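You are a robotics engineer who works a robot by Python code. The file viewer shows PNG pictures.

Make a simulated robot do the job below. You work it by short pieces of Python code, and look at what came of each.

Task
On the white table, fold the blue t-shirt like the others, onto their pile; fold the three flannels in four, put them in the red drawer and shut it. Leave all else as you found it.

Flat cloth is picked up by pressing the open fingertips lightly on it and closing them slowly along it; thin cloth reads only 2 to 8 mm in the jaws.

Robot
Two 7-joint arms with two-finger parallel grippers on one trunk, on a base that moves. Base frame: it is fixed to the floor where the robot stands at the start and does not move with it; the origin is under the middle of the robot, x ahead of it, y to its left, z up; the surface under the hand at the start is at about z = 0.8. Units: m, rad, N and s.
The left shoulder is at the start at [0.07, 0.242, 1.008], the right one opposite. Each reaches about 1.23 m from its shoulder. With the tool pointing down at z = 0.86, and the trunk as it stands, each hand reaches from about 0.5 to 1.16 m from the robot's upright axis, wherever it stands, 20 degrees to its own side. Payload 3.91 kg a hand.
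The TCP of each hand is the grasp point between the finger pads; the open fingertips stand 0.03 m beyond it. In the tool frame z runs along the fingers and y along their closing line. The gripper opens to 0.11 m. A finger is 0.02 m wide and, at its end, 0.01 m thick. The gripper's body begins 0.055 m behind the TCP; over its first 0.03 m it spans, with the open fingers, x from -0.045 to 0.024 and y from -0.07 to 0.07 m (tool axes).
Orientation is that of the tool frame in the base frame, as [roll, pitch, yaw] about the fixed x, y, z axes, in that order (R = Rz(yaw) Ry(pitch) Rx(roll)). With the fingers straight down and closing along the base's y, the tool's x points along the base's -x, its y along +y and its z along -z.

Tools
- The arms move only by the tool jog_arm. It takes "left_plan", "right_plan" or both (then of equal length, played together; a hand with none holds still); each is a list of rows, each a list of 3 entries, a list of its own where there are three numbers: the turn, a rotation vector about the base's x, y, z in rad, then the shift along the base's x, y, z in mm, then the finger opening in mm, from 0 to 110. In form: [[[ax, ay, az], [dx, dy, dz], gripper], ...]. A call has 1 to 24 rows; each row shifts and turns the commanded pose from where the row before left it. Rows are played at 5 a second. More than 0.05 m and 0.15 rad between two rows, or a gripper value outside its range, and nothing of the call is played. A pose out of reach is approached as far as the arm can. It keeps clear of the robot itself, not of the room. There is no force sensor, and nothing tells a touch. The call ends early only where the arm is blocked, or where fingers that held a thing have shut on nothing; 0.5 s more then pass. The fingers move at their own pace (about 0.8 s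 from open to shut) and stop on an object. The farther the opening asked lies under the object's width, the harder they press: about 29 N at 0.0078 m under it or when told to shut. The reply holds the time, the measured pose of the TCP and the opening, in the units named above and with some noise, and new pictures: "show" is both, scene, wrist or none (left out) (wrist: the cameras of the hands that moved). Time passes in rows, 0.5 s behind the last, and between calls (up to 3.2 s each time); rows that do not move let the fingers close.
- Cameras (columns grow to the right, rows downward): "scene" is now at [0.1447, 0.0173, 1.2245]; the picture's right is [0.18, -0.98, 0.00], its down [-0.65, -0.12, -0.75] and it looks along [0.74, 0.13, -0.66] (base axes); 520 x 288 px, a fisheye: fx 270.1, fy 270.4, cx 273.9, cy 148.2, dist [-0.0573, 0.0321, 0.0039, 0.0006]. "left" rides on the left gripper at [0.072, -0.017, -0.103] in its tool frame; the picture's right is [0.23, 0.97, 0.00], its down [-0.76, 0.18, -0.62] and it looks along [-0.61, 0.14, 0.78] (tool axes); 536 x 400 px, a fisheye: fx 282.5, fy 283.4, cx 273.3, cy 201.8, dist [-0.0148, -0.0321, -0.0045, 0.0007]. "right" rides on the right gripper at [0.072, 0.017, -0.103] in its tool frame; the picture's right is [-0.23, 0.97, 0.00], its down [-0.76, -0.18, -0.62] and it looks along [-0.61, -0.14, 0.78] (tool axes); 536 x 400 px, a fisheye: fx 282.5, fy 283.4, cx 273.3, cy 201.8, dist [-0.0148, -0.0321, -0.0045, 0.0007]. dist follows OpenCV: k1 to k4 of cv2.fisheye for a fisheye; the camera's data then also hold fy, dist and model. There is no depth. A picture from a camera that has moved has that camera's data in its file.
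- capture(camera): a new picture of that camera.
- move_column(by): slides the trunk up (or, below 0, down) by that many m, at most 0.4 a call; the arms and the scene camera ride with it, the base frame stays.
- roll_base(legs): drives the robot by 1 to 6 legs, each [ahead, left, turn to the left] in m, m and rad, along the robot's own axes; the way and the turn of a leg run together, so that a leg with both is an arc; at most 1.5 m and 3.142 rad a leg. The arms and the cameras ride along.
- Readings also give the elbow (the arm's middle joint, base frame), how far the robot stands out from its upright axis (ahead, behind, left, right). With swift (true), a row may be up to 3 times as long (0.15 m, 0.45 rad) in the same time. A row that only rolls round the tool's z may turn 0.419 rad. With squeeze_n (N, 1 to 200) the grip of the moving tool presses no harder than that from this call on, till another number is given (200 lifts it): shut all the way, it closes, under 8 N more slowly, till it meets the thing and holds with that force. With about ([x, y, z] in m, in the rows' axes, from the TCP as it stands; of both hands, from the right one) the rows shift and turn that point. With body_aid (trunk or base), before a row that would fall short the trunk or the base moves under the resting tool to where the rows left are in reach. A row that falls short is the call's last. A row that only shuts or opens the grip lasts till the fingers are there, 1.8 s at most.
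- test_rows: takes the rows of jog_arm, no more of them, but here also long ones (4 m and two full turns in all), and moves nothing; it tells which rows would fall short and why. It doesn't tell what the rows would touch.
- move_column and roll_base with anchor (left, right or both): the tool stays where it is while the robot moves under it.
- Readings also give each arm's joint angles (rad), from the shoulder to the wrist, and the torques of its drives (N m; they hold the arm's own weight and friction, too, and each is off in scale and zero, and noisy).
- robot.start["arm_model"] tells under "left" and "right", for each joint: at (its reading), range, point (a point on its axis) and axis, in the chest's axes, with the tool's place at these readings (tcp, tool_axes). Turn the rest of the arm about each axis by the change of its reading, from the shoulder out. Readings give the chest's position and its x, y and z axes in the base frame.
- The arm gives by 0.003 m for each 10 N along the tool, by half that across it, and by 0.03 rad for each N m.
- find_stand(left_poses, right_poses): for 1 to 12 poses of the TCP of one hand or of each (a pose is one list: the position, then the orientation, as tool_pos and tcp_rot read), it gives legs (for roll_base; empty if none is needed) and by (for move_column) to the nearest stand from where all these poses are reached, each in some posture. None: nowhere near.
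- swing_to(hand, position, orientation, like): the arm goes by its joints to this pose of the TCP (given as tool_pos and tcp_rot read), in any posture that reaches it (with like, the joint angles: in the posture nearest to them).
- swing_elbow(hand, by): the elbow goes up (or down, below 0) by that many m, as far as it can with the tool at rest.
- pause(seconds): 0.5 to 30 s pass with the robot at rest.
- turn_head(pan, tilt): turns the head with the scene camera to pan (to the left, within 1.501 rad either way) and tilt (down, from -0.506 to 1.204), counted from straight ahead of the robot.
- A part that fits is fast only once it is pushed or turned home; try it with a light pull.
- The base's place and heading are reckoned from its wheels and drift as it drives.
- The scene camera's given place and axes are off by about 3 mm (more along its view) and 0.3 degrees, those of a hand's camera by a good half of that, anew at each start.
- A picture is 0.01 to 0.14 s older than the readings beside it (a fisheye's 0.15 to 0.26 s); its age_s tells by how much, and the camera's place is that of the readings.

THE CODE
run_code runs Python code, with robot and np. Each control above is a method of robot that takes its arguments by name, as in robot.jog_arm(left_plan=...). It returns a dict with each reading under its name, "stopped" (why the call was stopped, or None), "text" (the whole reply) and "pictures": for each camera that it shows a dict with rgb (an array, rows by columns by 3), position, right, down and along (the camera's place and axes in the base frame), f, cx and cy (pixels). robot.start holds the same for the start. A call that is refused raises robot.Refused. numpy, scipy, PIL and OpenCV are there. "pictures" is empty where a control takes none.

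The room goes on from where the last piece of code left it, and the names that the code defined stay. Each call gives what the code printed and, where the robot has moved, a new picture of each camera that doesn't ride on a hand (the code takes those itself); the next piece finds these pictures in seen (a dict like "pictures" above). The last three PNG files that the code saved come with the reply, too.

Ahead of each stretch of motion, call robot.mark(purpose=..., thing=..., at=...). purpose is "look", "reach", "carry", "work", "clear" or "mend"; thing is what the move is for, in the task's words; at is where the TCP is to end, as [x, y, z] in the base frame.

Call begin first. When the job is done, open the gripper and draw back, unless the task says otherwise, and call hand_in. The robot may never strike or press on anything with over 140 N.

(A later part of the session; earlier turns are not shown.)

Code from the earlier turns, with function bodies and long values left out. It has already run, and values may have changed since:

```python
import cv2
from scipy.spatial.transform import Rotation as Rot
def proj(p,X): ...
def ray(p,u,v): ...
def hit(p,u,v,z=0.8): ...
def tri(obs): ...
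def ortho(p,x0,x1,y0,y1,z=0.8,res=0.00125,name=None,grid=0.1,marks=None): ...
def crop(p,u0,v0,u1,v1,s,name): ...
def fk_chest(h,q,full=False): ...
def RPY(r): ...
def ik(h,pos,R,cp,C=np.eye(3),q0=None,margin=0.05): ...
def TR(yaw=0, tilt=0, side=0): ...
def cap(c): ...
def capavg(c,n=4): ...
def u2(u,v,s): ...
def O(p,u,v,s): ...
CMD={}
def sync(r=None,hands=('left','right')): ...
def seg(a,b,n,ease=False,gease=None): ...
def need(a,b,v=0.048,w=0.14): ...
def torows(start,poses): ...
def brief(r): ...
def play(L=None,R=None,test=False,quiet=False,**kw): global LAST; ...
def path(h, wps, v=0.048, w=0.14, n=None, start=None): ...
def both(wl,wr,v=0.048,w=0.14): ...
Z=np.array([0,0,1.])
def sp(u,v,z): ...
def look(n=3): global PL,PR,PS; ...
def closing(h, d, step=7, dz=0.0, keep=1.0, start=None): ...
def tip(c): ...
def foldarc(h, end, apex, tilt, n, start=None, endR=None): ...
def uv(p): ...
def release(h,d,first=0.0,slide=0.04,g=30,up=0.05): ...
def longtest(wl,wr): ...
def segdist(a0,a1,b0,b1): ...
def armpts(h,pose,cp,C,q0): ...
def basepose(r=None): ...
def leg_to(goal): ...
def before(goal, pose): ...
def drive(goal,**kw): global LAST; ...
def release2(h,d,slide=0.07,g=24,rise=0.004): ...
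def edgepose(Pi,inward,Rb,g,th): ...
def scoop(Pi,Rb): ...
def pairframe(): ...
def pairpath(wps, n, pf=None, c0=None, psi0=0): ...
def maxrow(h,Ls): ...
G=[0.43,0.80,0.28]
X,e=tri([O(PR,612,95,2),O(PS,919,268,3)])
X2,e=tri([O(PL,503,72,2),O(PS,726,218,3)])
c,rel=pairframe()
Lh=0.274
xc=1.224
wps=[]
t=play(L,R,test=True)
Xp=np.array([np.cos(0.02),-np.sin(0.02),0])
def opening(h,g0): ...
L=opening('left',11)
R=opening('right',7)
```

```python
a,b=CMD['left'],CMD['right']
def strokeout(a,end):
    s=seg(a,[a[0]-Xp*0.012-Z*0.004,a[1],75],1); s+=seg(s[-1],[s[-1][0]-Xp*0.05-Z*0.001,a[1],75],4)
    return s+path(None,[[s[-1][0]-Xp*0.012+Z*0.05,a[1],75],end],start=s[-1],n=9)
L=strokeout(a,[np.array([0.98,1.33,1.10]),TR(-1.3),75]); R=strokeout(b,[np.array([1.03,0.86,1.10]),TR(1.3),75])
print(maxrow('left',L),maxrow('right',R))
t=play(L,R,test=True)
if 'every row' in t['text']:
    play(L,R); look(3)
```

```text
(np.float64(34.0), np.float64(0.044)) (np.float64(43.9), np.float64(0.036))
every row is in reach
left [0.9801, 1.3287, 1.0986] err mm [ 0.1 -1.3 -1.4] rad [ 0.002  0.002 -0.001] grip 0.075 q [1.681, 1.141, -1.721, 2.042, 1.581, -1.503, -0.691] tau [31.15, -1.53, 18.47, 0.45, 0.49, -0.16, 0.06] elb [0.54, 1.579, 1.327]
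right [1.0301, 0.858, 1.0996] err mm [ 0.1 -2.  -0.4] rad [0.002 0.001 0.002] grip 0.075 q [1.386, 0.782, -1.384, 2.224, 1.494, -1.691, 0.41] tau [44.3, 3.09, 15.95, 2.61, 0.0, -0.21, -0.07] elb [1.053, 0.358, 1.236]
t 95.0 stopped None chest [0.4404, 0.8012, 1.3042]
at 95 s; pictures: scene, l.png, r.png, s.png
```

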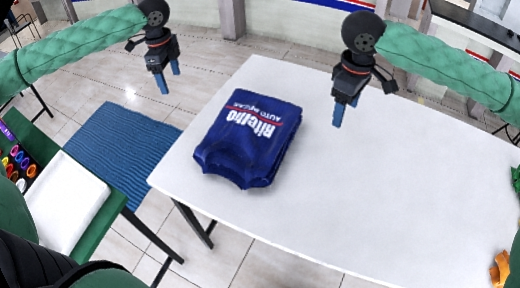

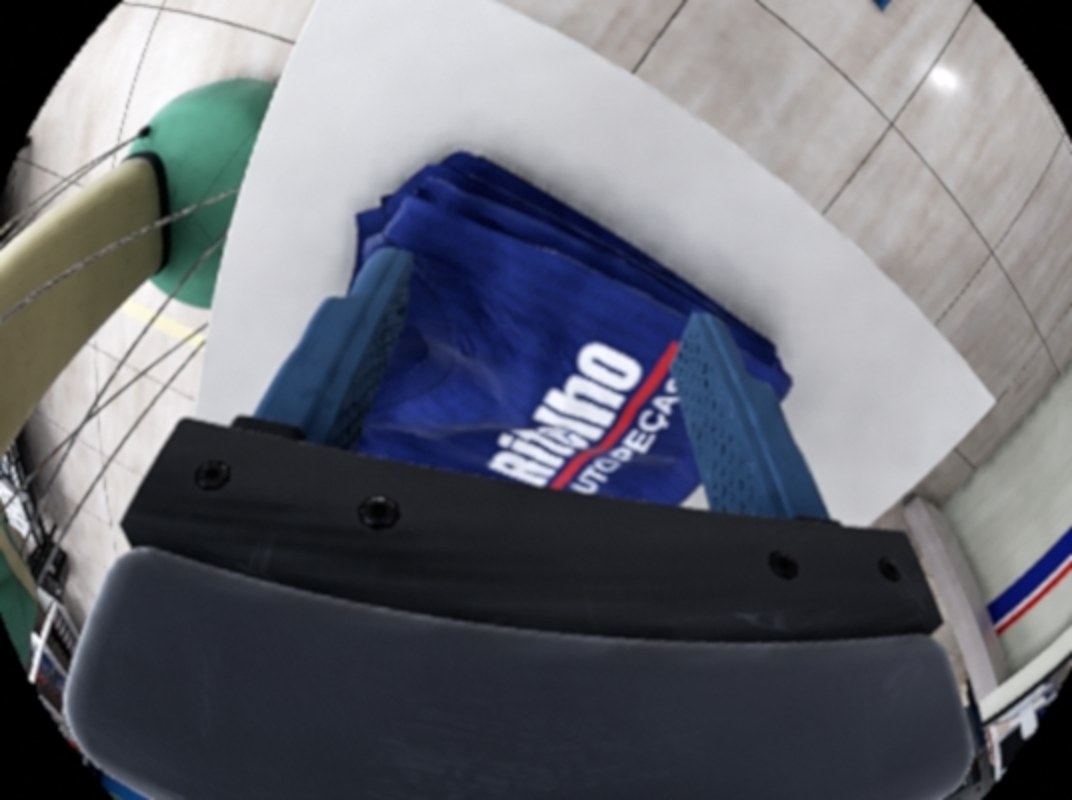

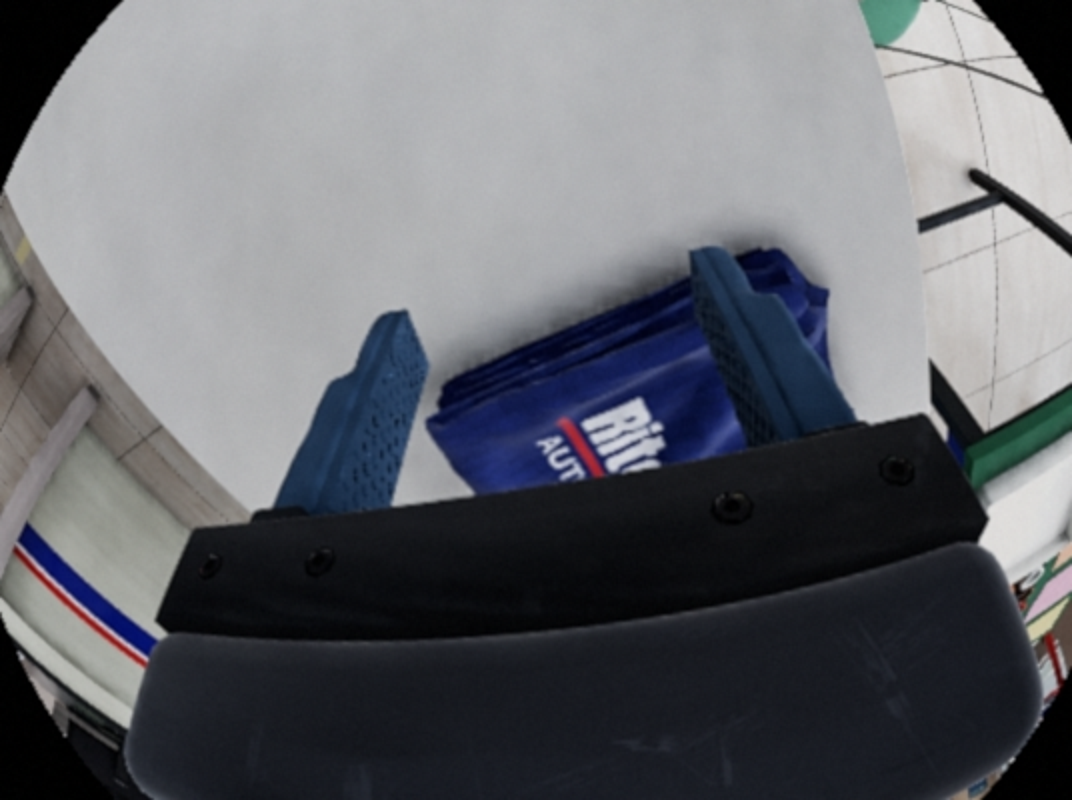

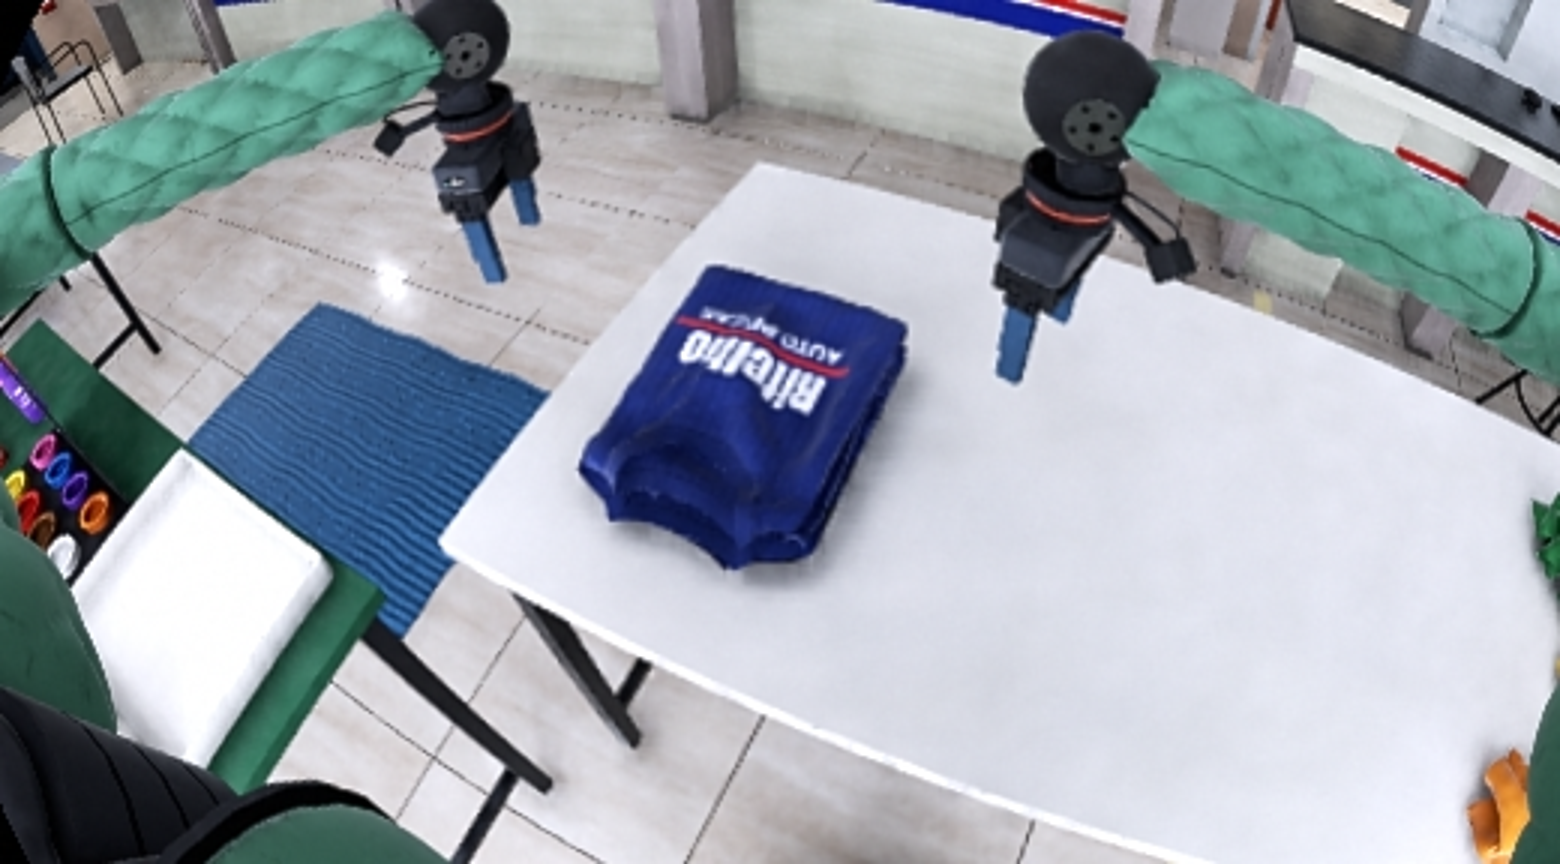

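```python
PLp,PRp,PSp=PL,PR,PS
print('red L',tri([O(PL,676,345,2),O(PS,679,320,3)]))
print('red R',tri([O(PR,561,422,2),O(PS,849,371,3)]))
print('o',tri([O(PL,613,368,2),O(PS,691,348,3)]))
crop(PS,180,80,320,200,8,'s.png'); crop(PL,165,65,405,265,5,'l.png')
ortho(PS,0.8,1.3,0.92,1.36,z=0.868,res=0.0005,grid=0.05,name='o.png')
```

```text
red L (array([1.12336526, 1.25363749, 0.87407221]), [array([0.4, 0.6]), array([-0.2,  0.3])])
red R (array([1.11816769, 1.04129604, 0.87698539]), [array([-0.1,  0.5]), array([0.1, 0.2])])
o (array([1.0910494 , 1.21774023, 0.8751362 ]), [array([-0.9, -1.2]), array([ 0.4, -0.5])])
at 95 s; pictures: s.png, l.png, o.png
```

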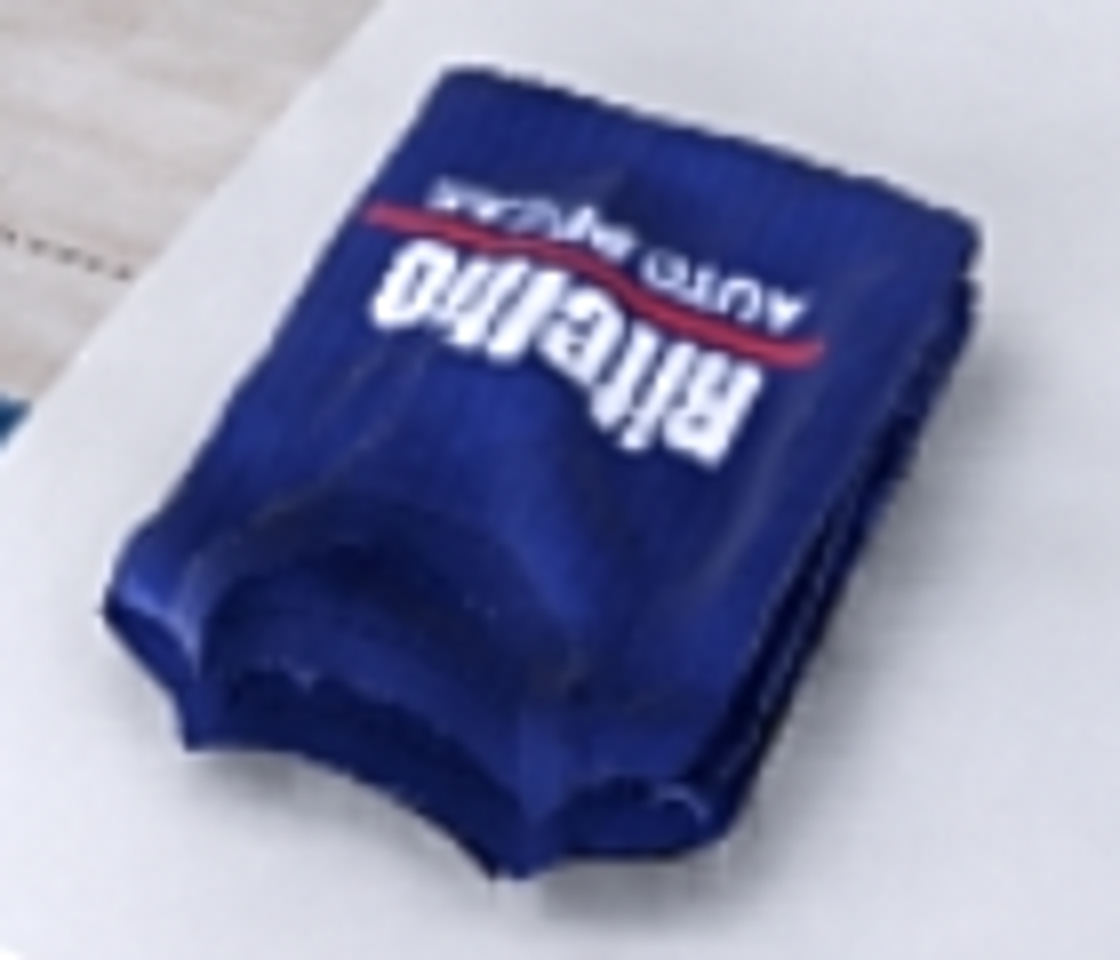

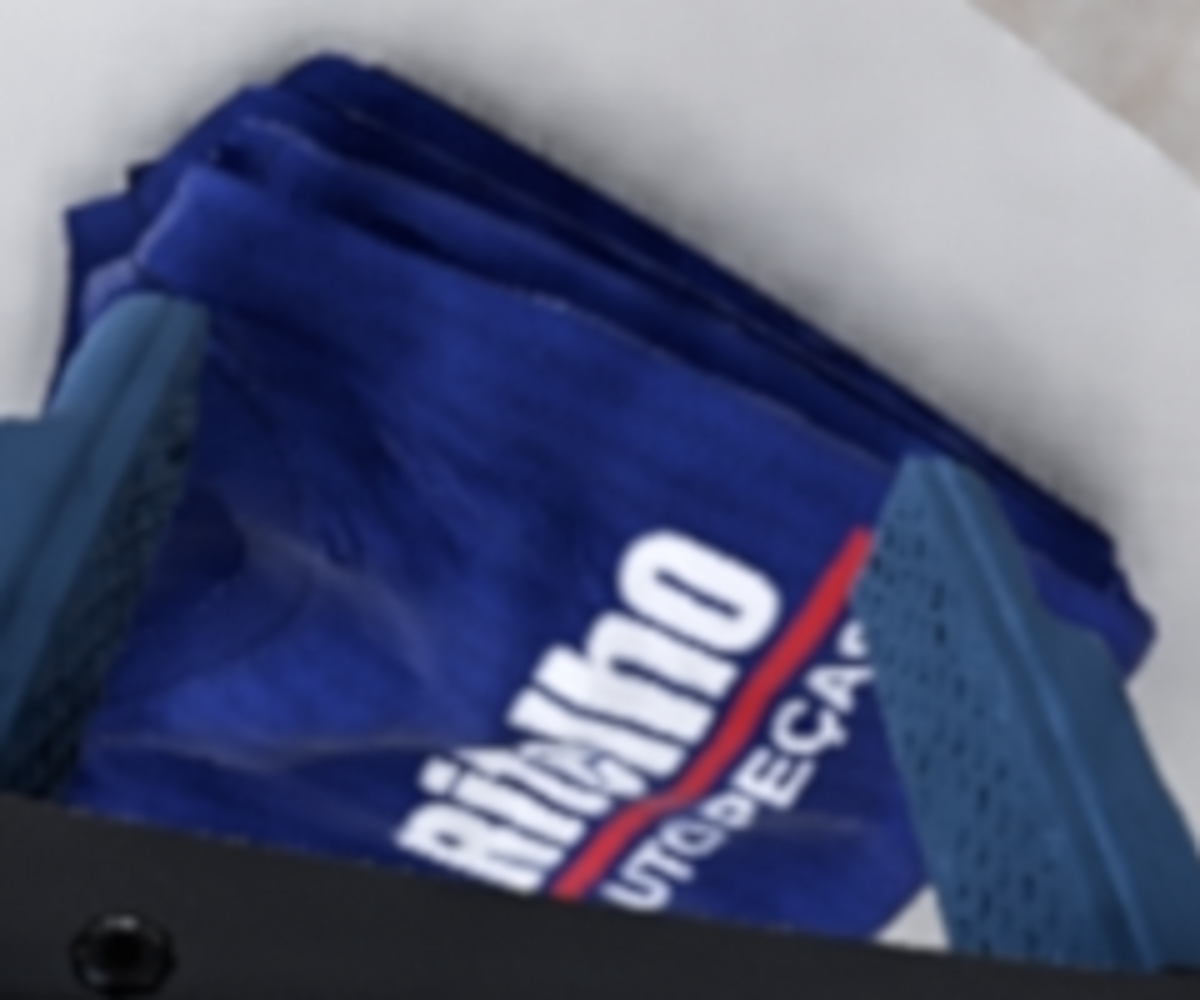

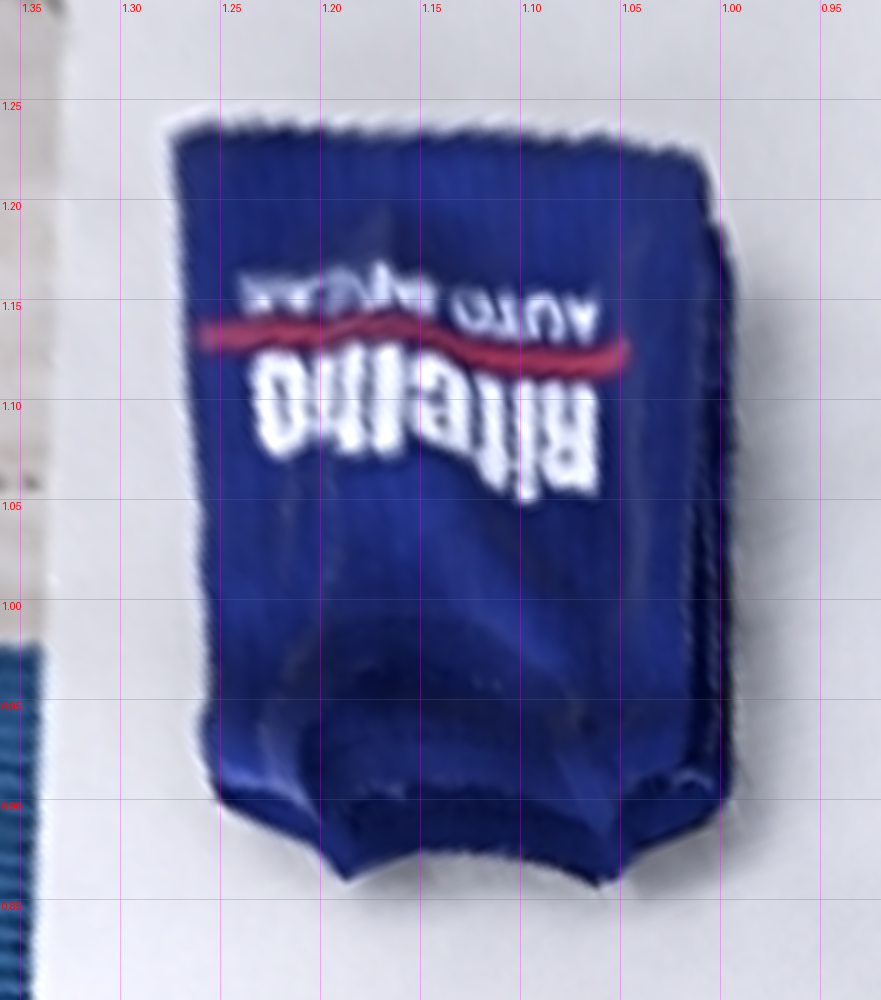

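```python
robot.mark(purpose='reach',thing='orange flannel',at=[0.9,0.1,1.0])
drive([0.36,0.22,-0.03]); look(4)
ortho(PS,0.72,1.5,-0.25,0.5,z=0.82,res=0.0008,grid=0.05,name='s2.png')
```

```text
base [0.3556, 0.2103, -0.035] None
left [1.0493, 0.5431, 1.0987] err mm [ 0.1 -1.3 -1.4] rad [0. 0. 0.] grip 0.075 q [1.681, 1.141, -1.721, 2.042, 1.58, -1.503, -0.691] tau [31.26, -0.62, 18.18, -0.18, 0.59, -0.2, 0.02] elb [0.711, 0.92, 1.328]
right [0.9475, 0.0806, 1.099] err mm [ 0.1 -2.  -0.4] rad [0. 0. 0.] grip 0.075 q [1.386, 0.782, -1.386, 2.225, 1.492, -1.691, 0.408] tau [44.99, 3.16, 16.59, 3.28, 0.27, -0.37, -0.26] elb [0.811, -0.402, 1.236]
t 99.0 stopped None chest [0.3702, 0.2135, 1.3042]
at 99 s; pictures: scene, r.png, s.png, s2.png
```

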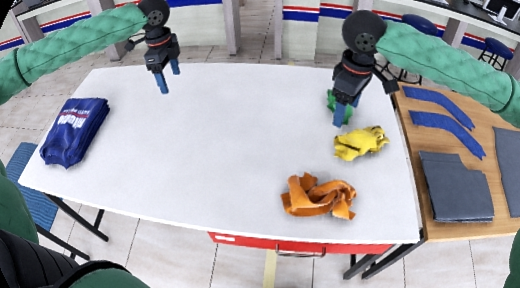

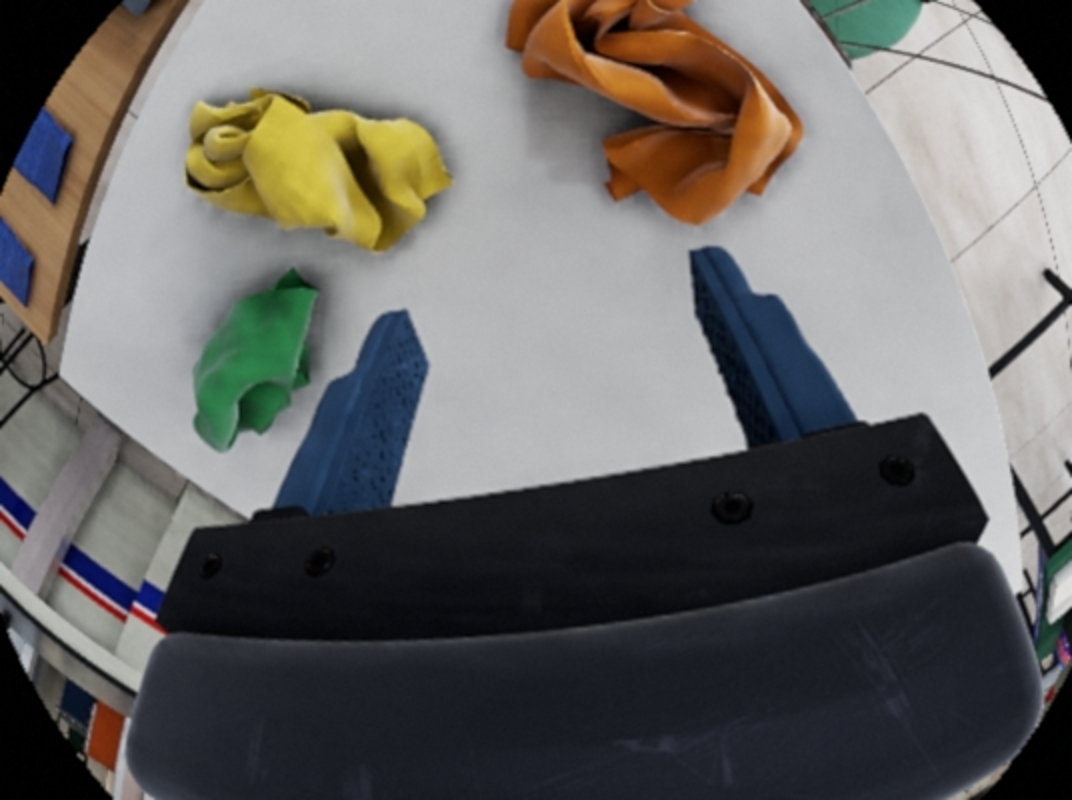

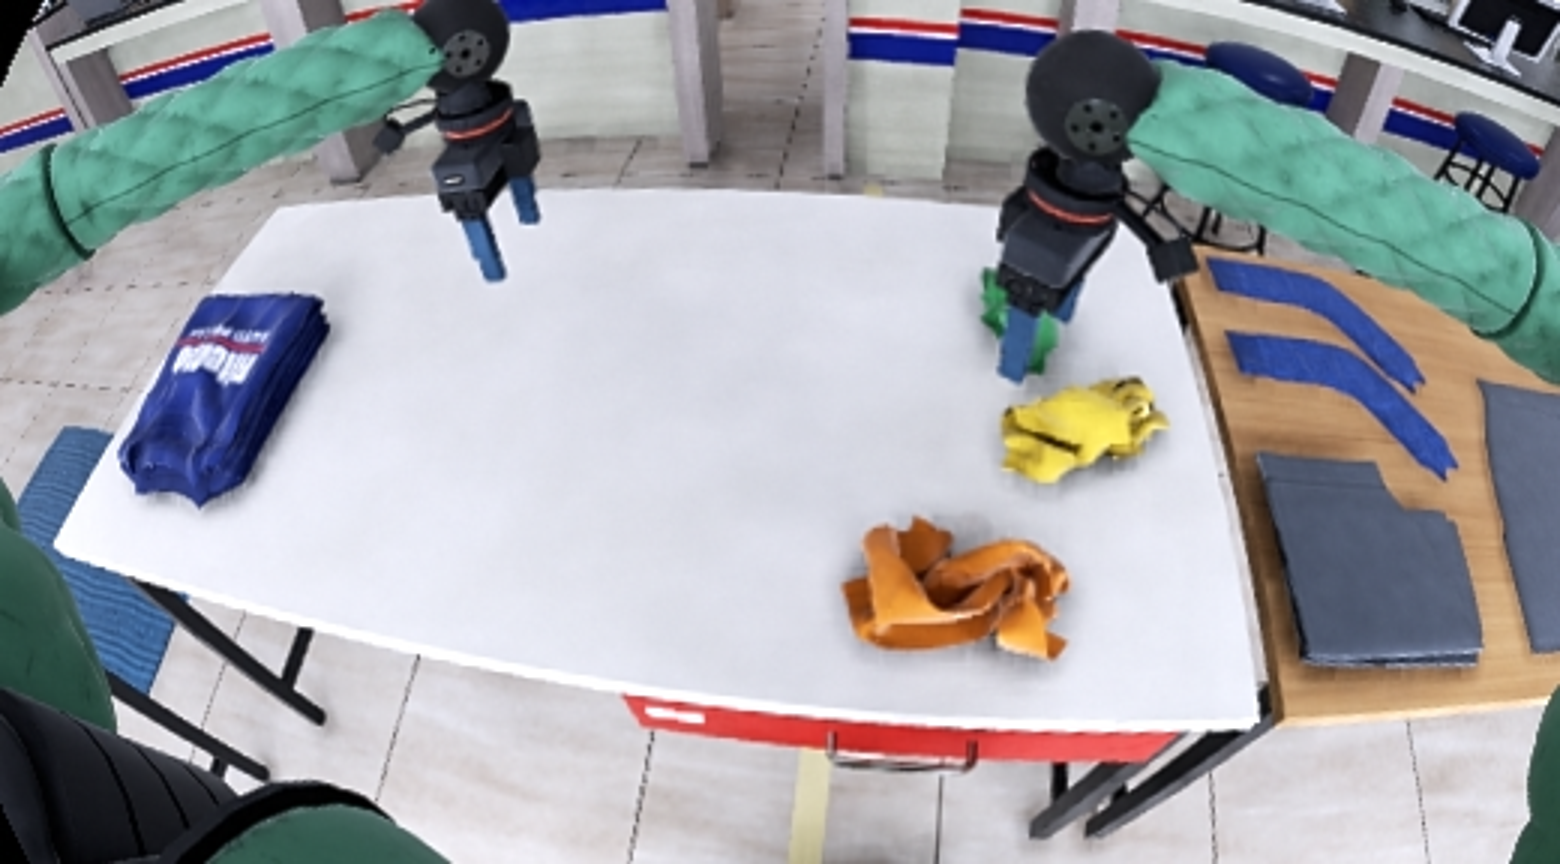

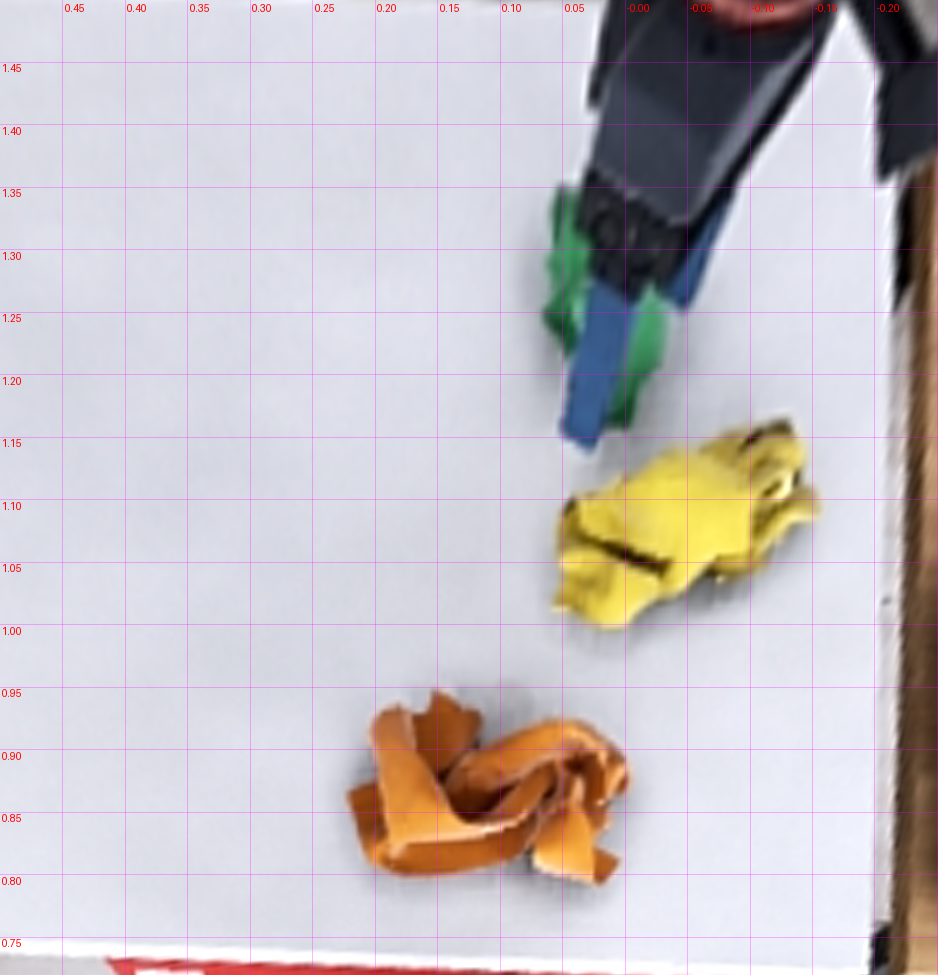

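```python
PS4,PR4,PL4=PS,PR,PL
crop(PS,30,90,120,175,12,'s.png')
from scipy.ndimage import uniform_filter, gaussian_filter
def sweep(views,x0,x1,y0,y1,zs,res=0.002,win=11):
    xs=np.arange(x1,x0,-res); ys=np.arange(y1,y0,-res); sc=[]
    for z in zs:
        X=np.stack(np.broadcast_arrays(xs[:,None],ys[None,:],z),-1); ims=[]
        for p in views:
            uvv=proj(p,X).astype(np.float32); g=cv2.remap(p['rgb'].astype(np.float32).mean(2),uvv[...,0],uvv[...,1],cv2.INTER_LINEAR)
            g=gaussian_filter(g,1.0); ims.append(g)
        s=0
        for i in range(len(ims)):
            for j in range(i):
                a_,b_=ims[i],ims[j]; ma,mb=uniform_filter(a_,win),uniform_filter(b_,win)
                s=s+(uniform_filter(a_*b_,win)-ma*mb)/np.sqrt((uniform_filter(a_*a_,win)-ma**2+4)*(uniform_filter(b_*b_,win)-mb**2+4))
        sc.append(s)
    sc=np.array(sc); return xs,ys,np.array(zs)[sc.argmax(0)],sc.max(0)
xs,ys,zz,sc=sweep([PSp,PLp],1.04,1.17,1.04,1.26,np.arange(0.855,0.91,0.001),win=15)
np.set_printoptions(linewidth=200,suppress=True)
print(ys[::8].round(3))
for i in range(0,len(xs),6): print(round(xs[i],3),np.where(sc[i,::8]>0.6,(zz[i,::8]*1000).round(),0).astype(int))
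crop(PR,240,0,420,125,7,'r.png'); crop(PS,272,165,365,228,14,'o.png')
```

```text
[1.26  1.244 1.228 1.212 1.196 1.18  1.164 1.148 1.132 1.116 1.1   1.084 1.068 1.052]
1.17 [  0   0   0   0 871 872 876 876 870 863 862 861   0   0]
1.158 [  0   0 883 877 877 878 877 878 872 862 862   0   0   0]
1.146 [  0   0 892 876 876 891 877 888 872 872 863   0   0   0]
1.134 [  0   0 878 875 876 879 879 901 906 863 861   0   0   0]
1.122 [872 877 878 876 876 879 879 864 862 859 858 856 855   0]
1.11 [872 876 876 876 877 880 880 878 873 871 869 856 855 857]
1.098 [  0 874 875 875 890 865 892 909 896 870 869 856 855 857]
1.086 [  0 872 873 874   0 866 881 910 907 869 869 856 856 857]
1.074 [884 871 872 874 874 882 882 880 870 856 855 856 856 857]
1.062 [884   0 872 874 875 882 882 880 871 857 855 856 855 857]
1.05 [884   0 877 877 902 882 881 907 906 855 855 855 856   0]
at 99 s; pictures: s.png, r.png, o.png
```

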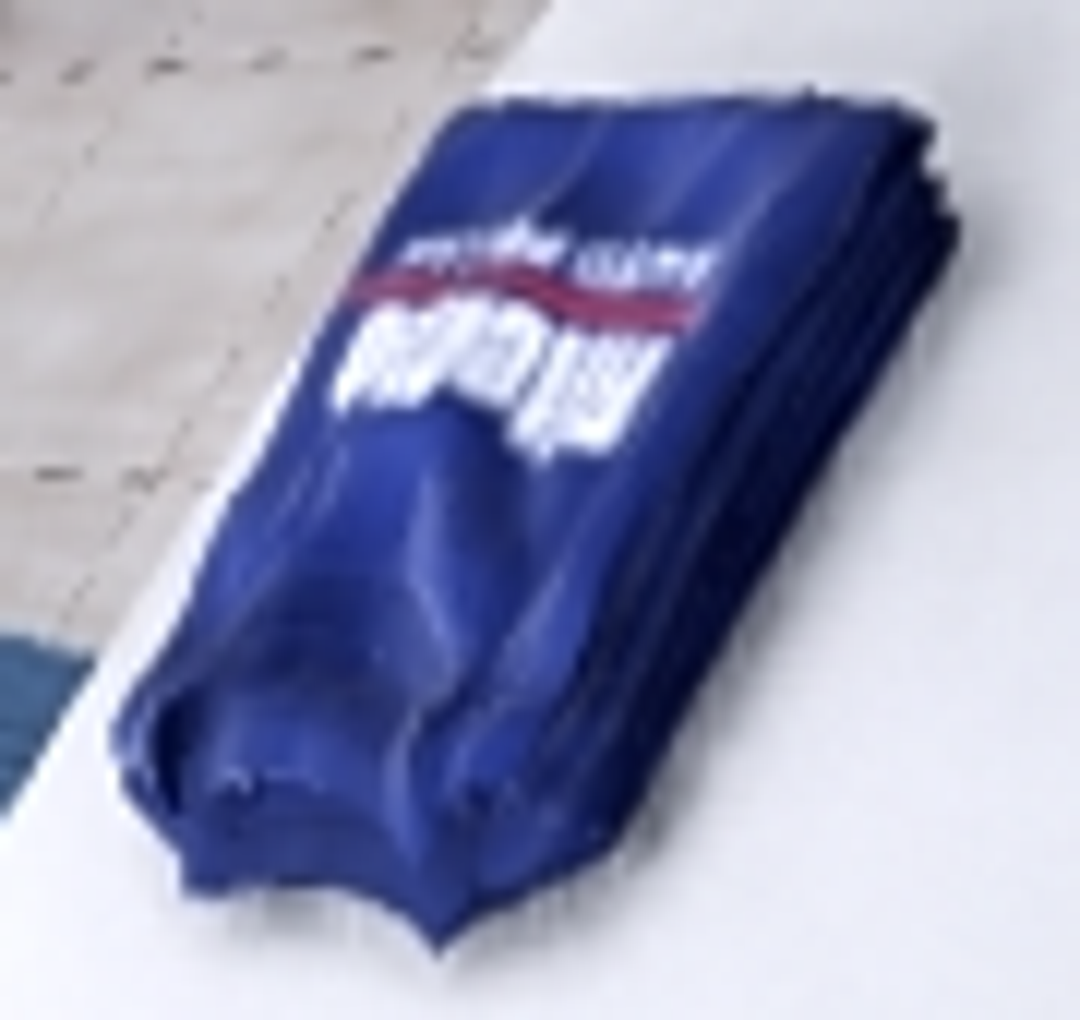

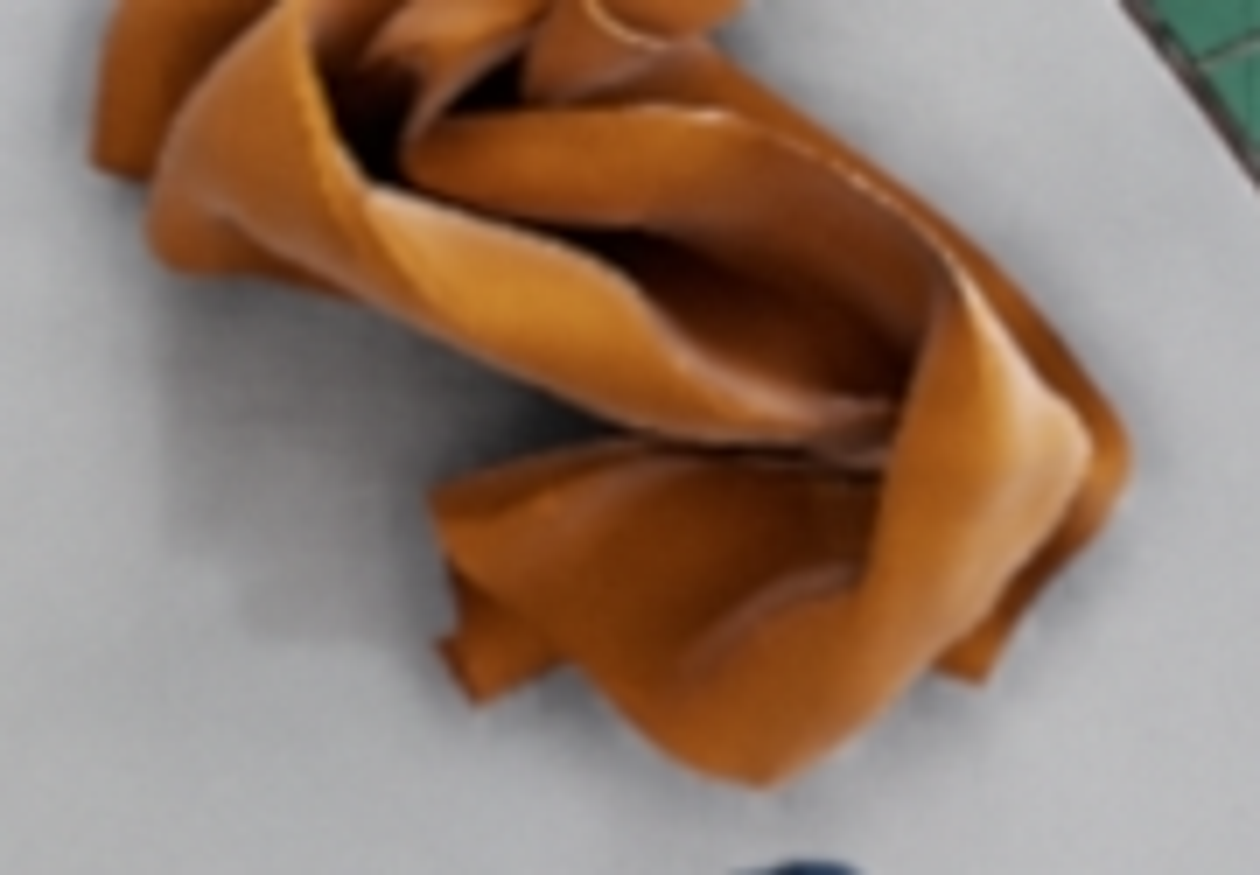

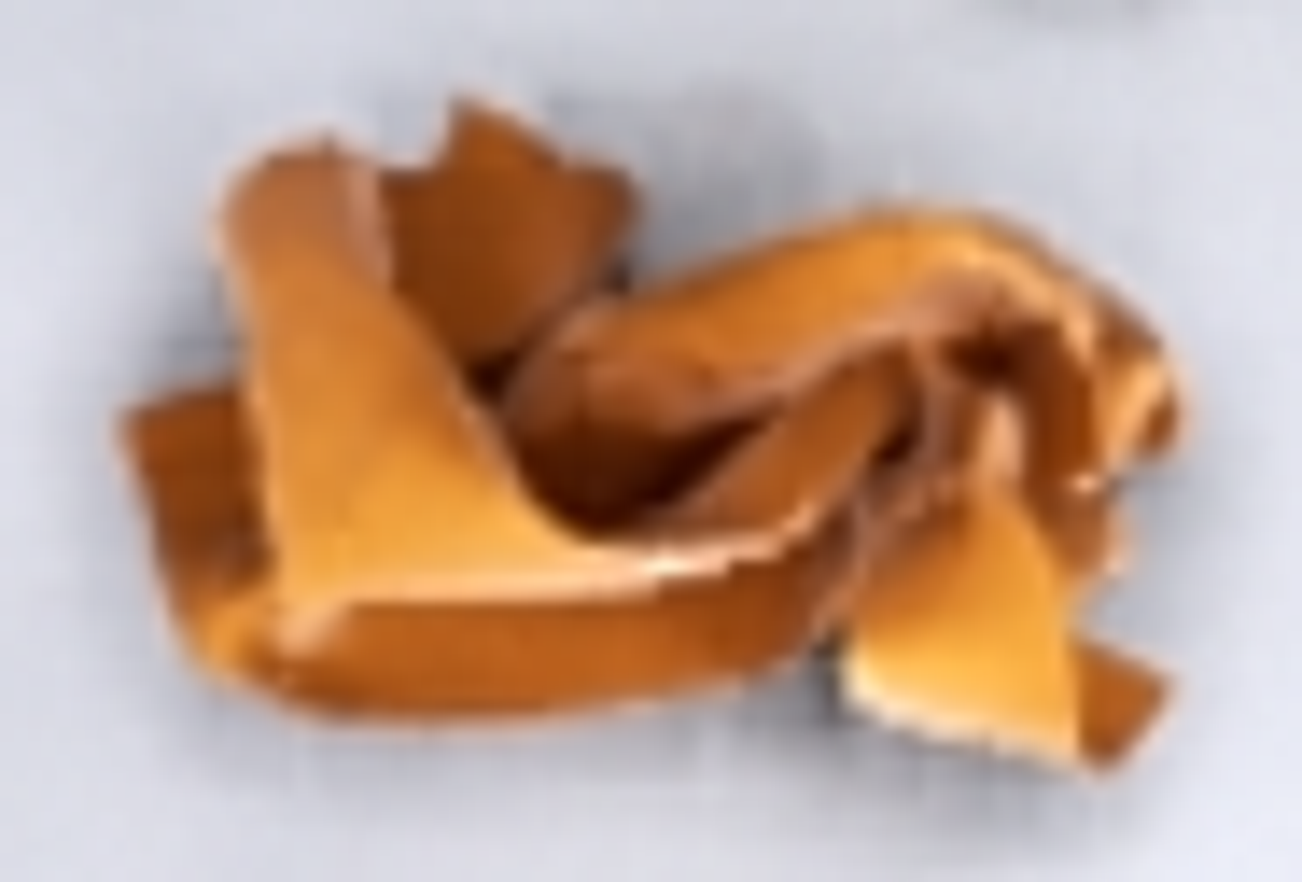

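```python
def cp(p,x0,y0,s,u,v): return (p,x0+(u+0.5)/s-0.5,y0+(v+0.5)/s-0.5)
print('A',tri([cp(PR,240,0,7,982,686),cp(PS,272,165,14,115,415)]))
print('C',tri([cp(PR,240,0,7,480,706),cp(PS,272,165,14,460,92)]))
print('C2',tri([cp(PR,240,0,7,428,495),cp(PS,272,165,14,632,175)]))
print('B',hit(*cp(PS,272,165,14,1178,680),0.803),hit(*cp(PS,272,165,14,1100,778),0.803))
L,R=both([[[0.89,0.235,0.975],TR(-np.pi/2),40]],[[[0.85,-0.02,0.975],TR(np.pi/2-0.3),40]])
t=play(L,R,test=True)
if 'every row' in t['text']:
    play(L,R); look(4)
```

```text
A (array([0.8694186 , 0.22337269, 0.8124084 ]), [array([0.1, 0.6]), array([0.2, 0.2])])
C (array([0.95156057, 0.15182359, 0.81598709]), [array([0.1, 0.9]), array([0.3, 0.3])])
C2 (array([0.92792549, 0.11327747, 0.82083604]), [array([0.5, 2.2]), array([0.8, 0.6])])
B [ 0.82068996 -0.00225951  0.803     ] [0.79803596 0.01647067 0.803     ]
every row is in reach
left [0.89, 0.233, 0.9744] err mm [ 0.  -2.  -0.6] rad [-0.    -0.002 -0.004] grip 0.0404 q [1.487, 0.634, -1.791, 2.262, 1.335, -1.407, 0.117] tau [37.47, 1.89, 16.55, 3.41, 0.67, -0.19, 0.04] elb [0.902, 0.727, 1.2579]
right [0.8499, -0.0229, 0.9748] err mm [-0.1 -2.9 -0.2] rad [0.003 0.003 0.002] grip 0.04 q [1.199, 1.061, -1.503, 2.414, 1.253, -1.532, 0.045] tau [34.12, 9.85, 13.04, 6.61, 0.12, -0.23, -0.16] elb [0.682, -0.495, 1.199]
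t 101.4 stopped None chest [0.3696, 0.2107, 1.3039]
at 101 s; pictures: scene, l.png, r.png, s.png
```

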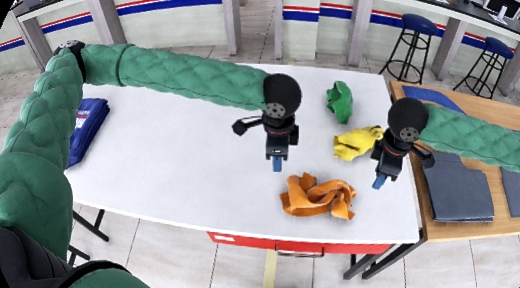

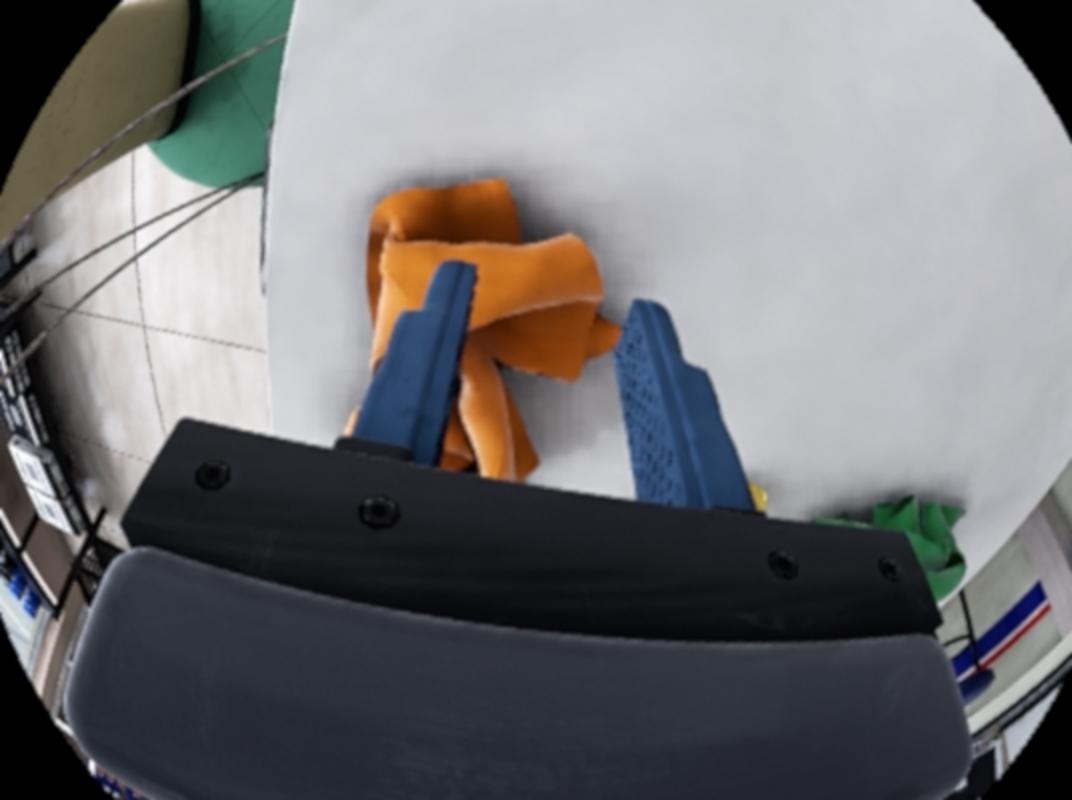

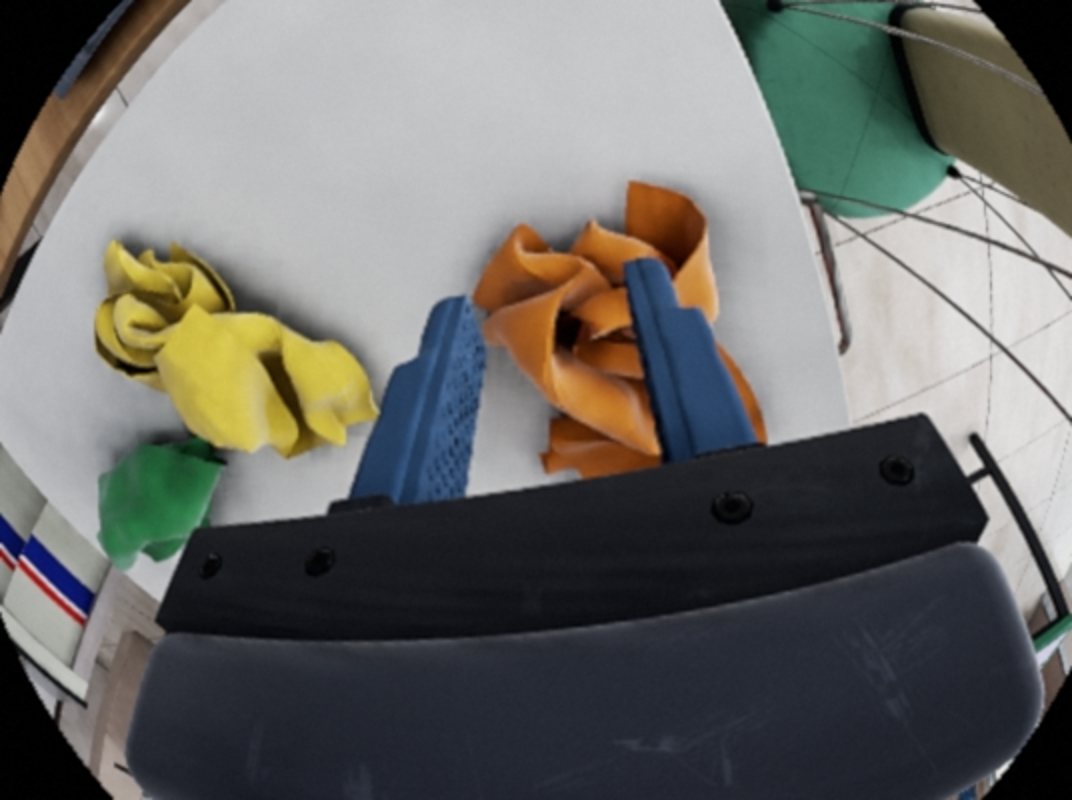

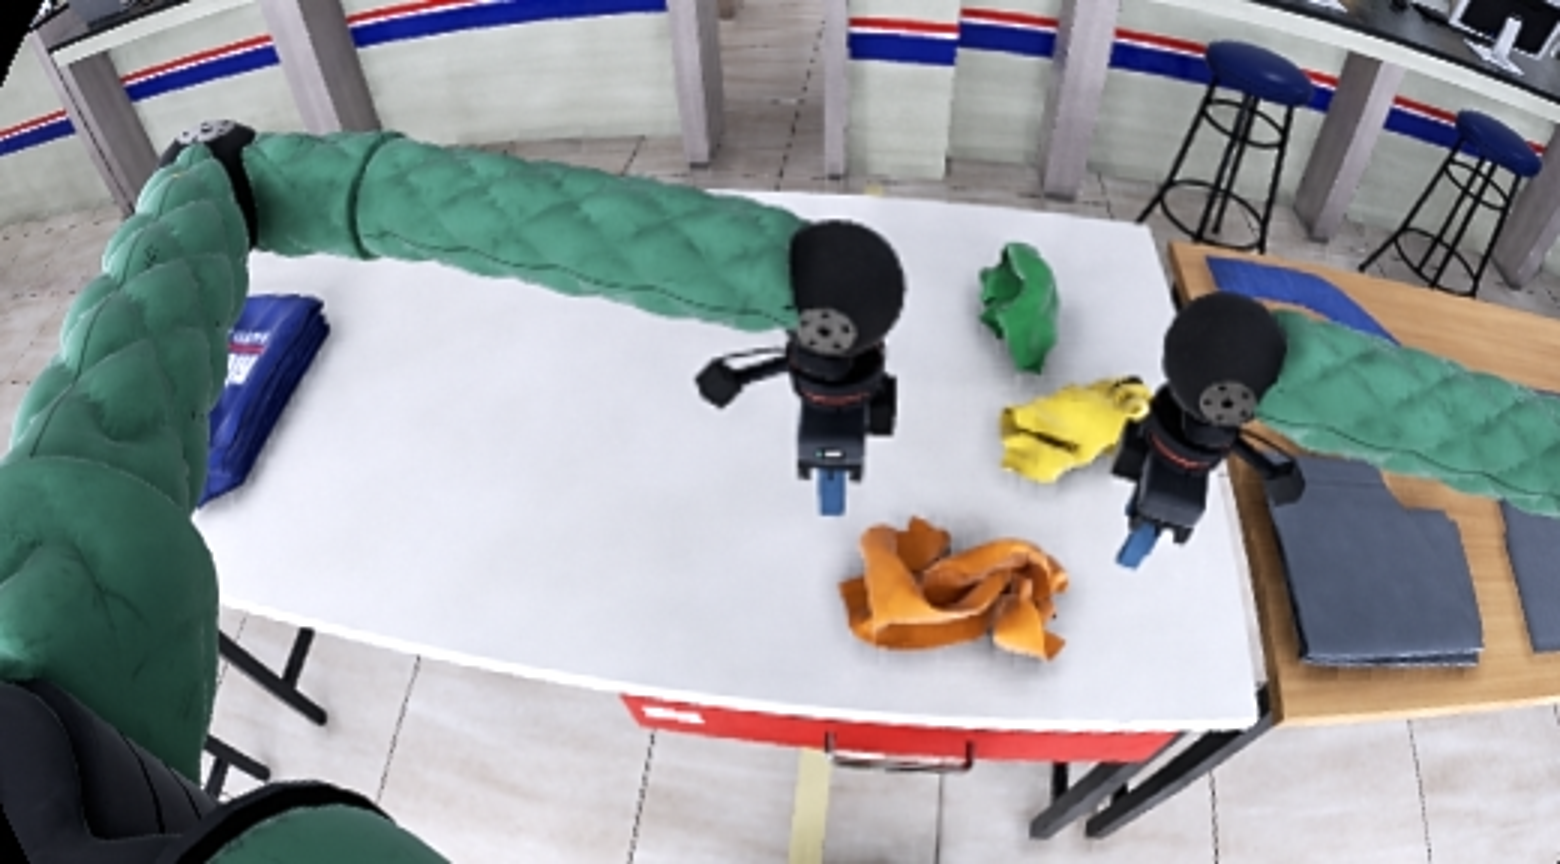

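```python
PL5,PR5,PS5=PL,PR,PS
crop(PL,165,75,325,250,6,'l.png'); crop(PR,225,80,395,250,6,'r.png'); crop(PR,35,105,200,240,7,'s.png')
```

```text
at 101 s; pictures: l.png, r.png, s.png
```

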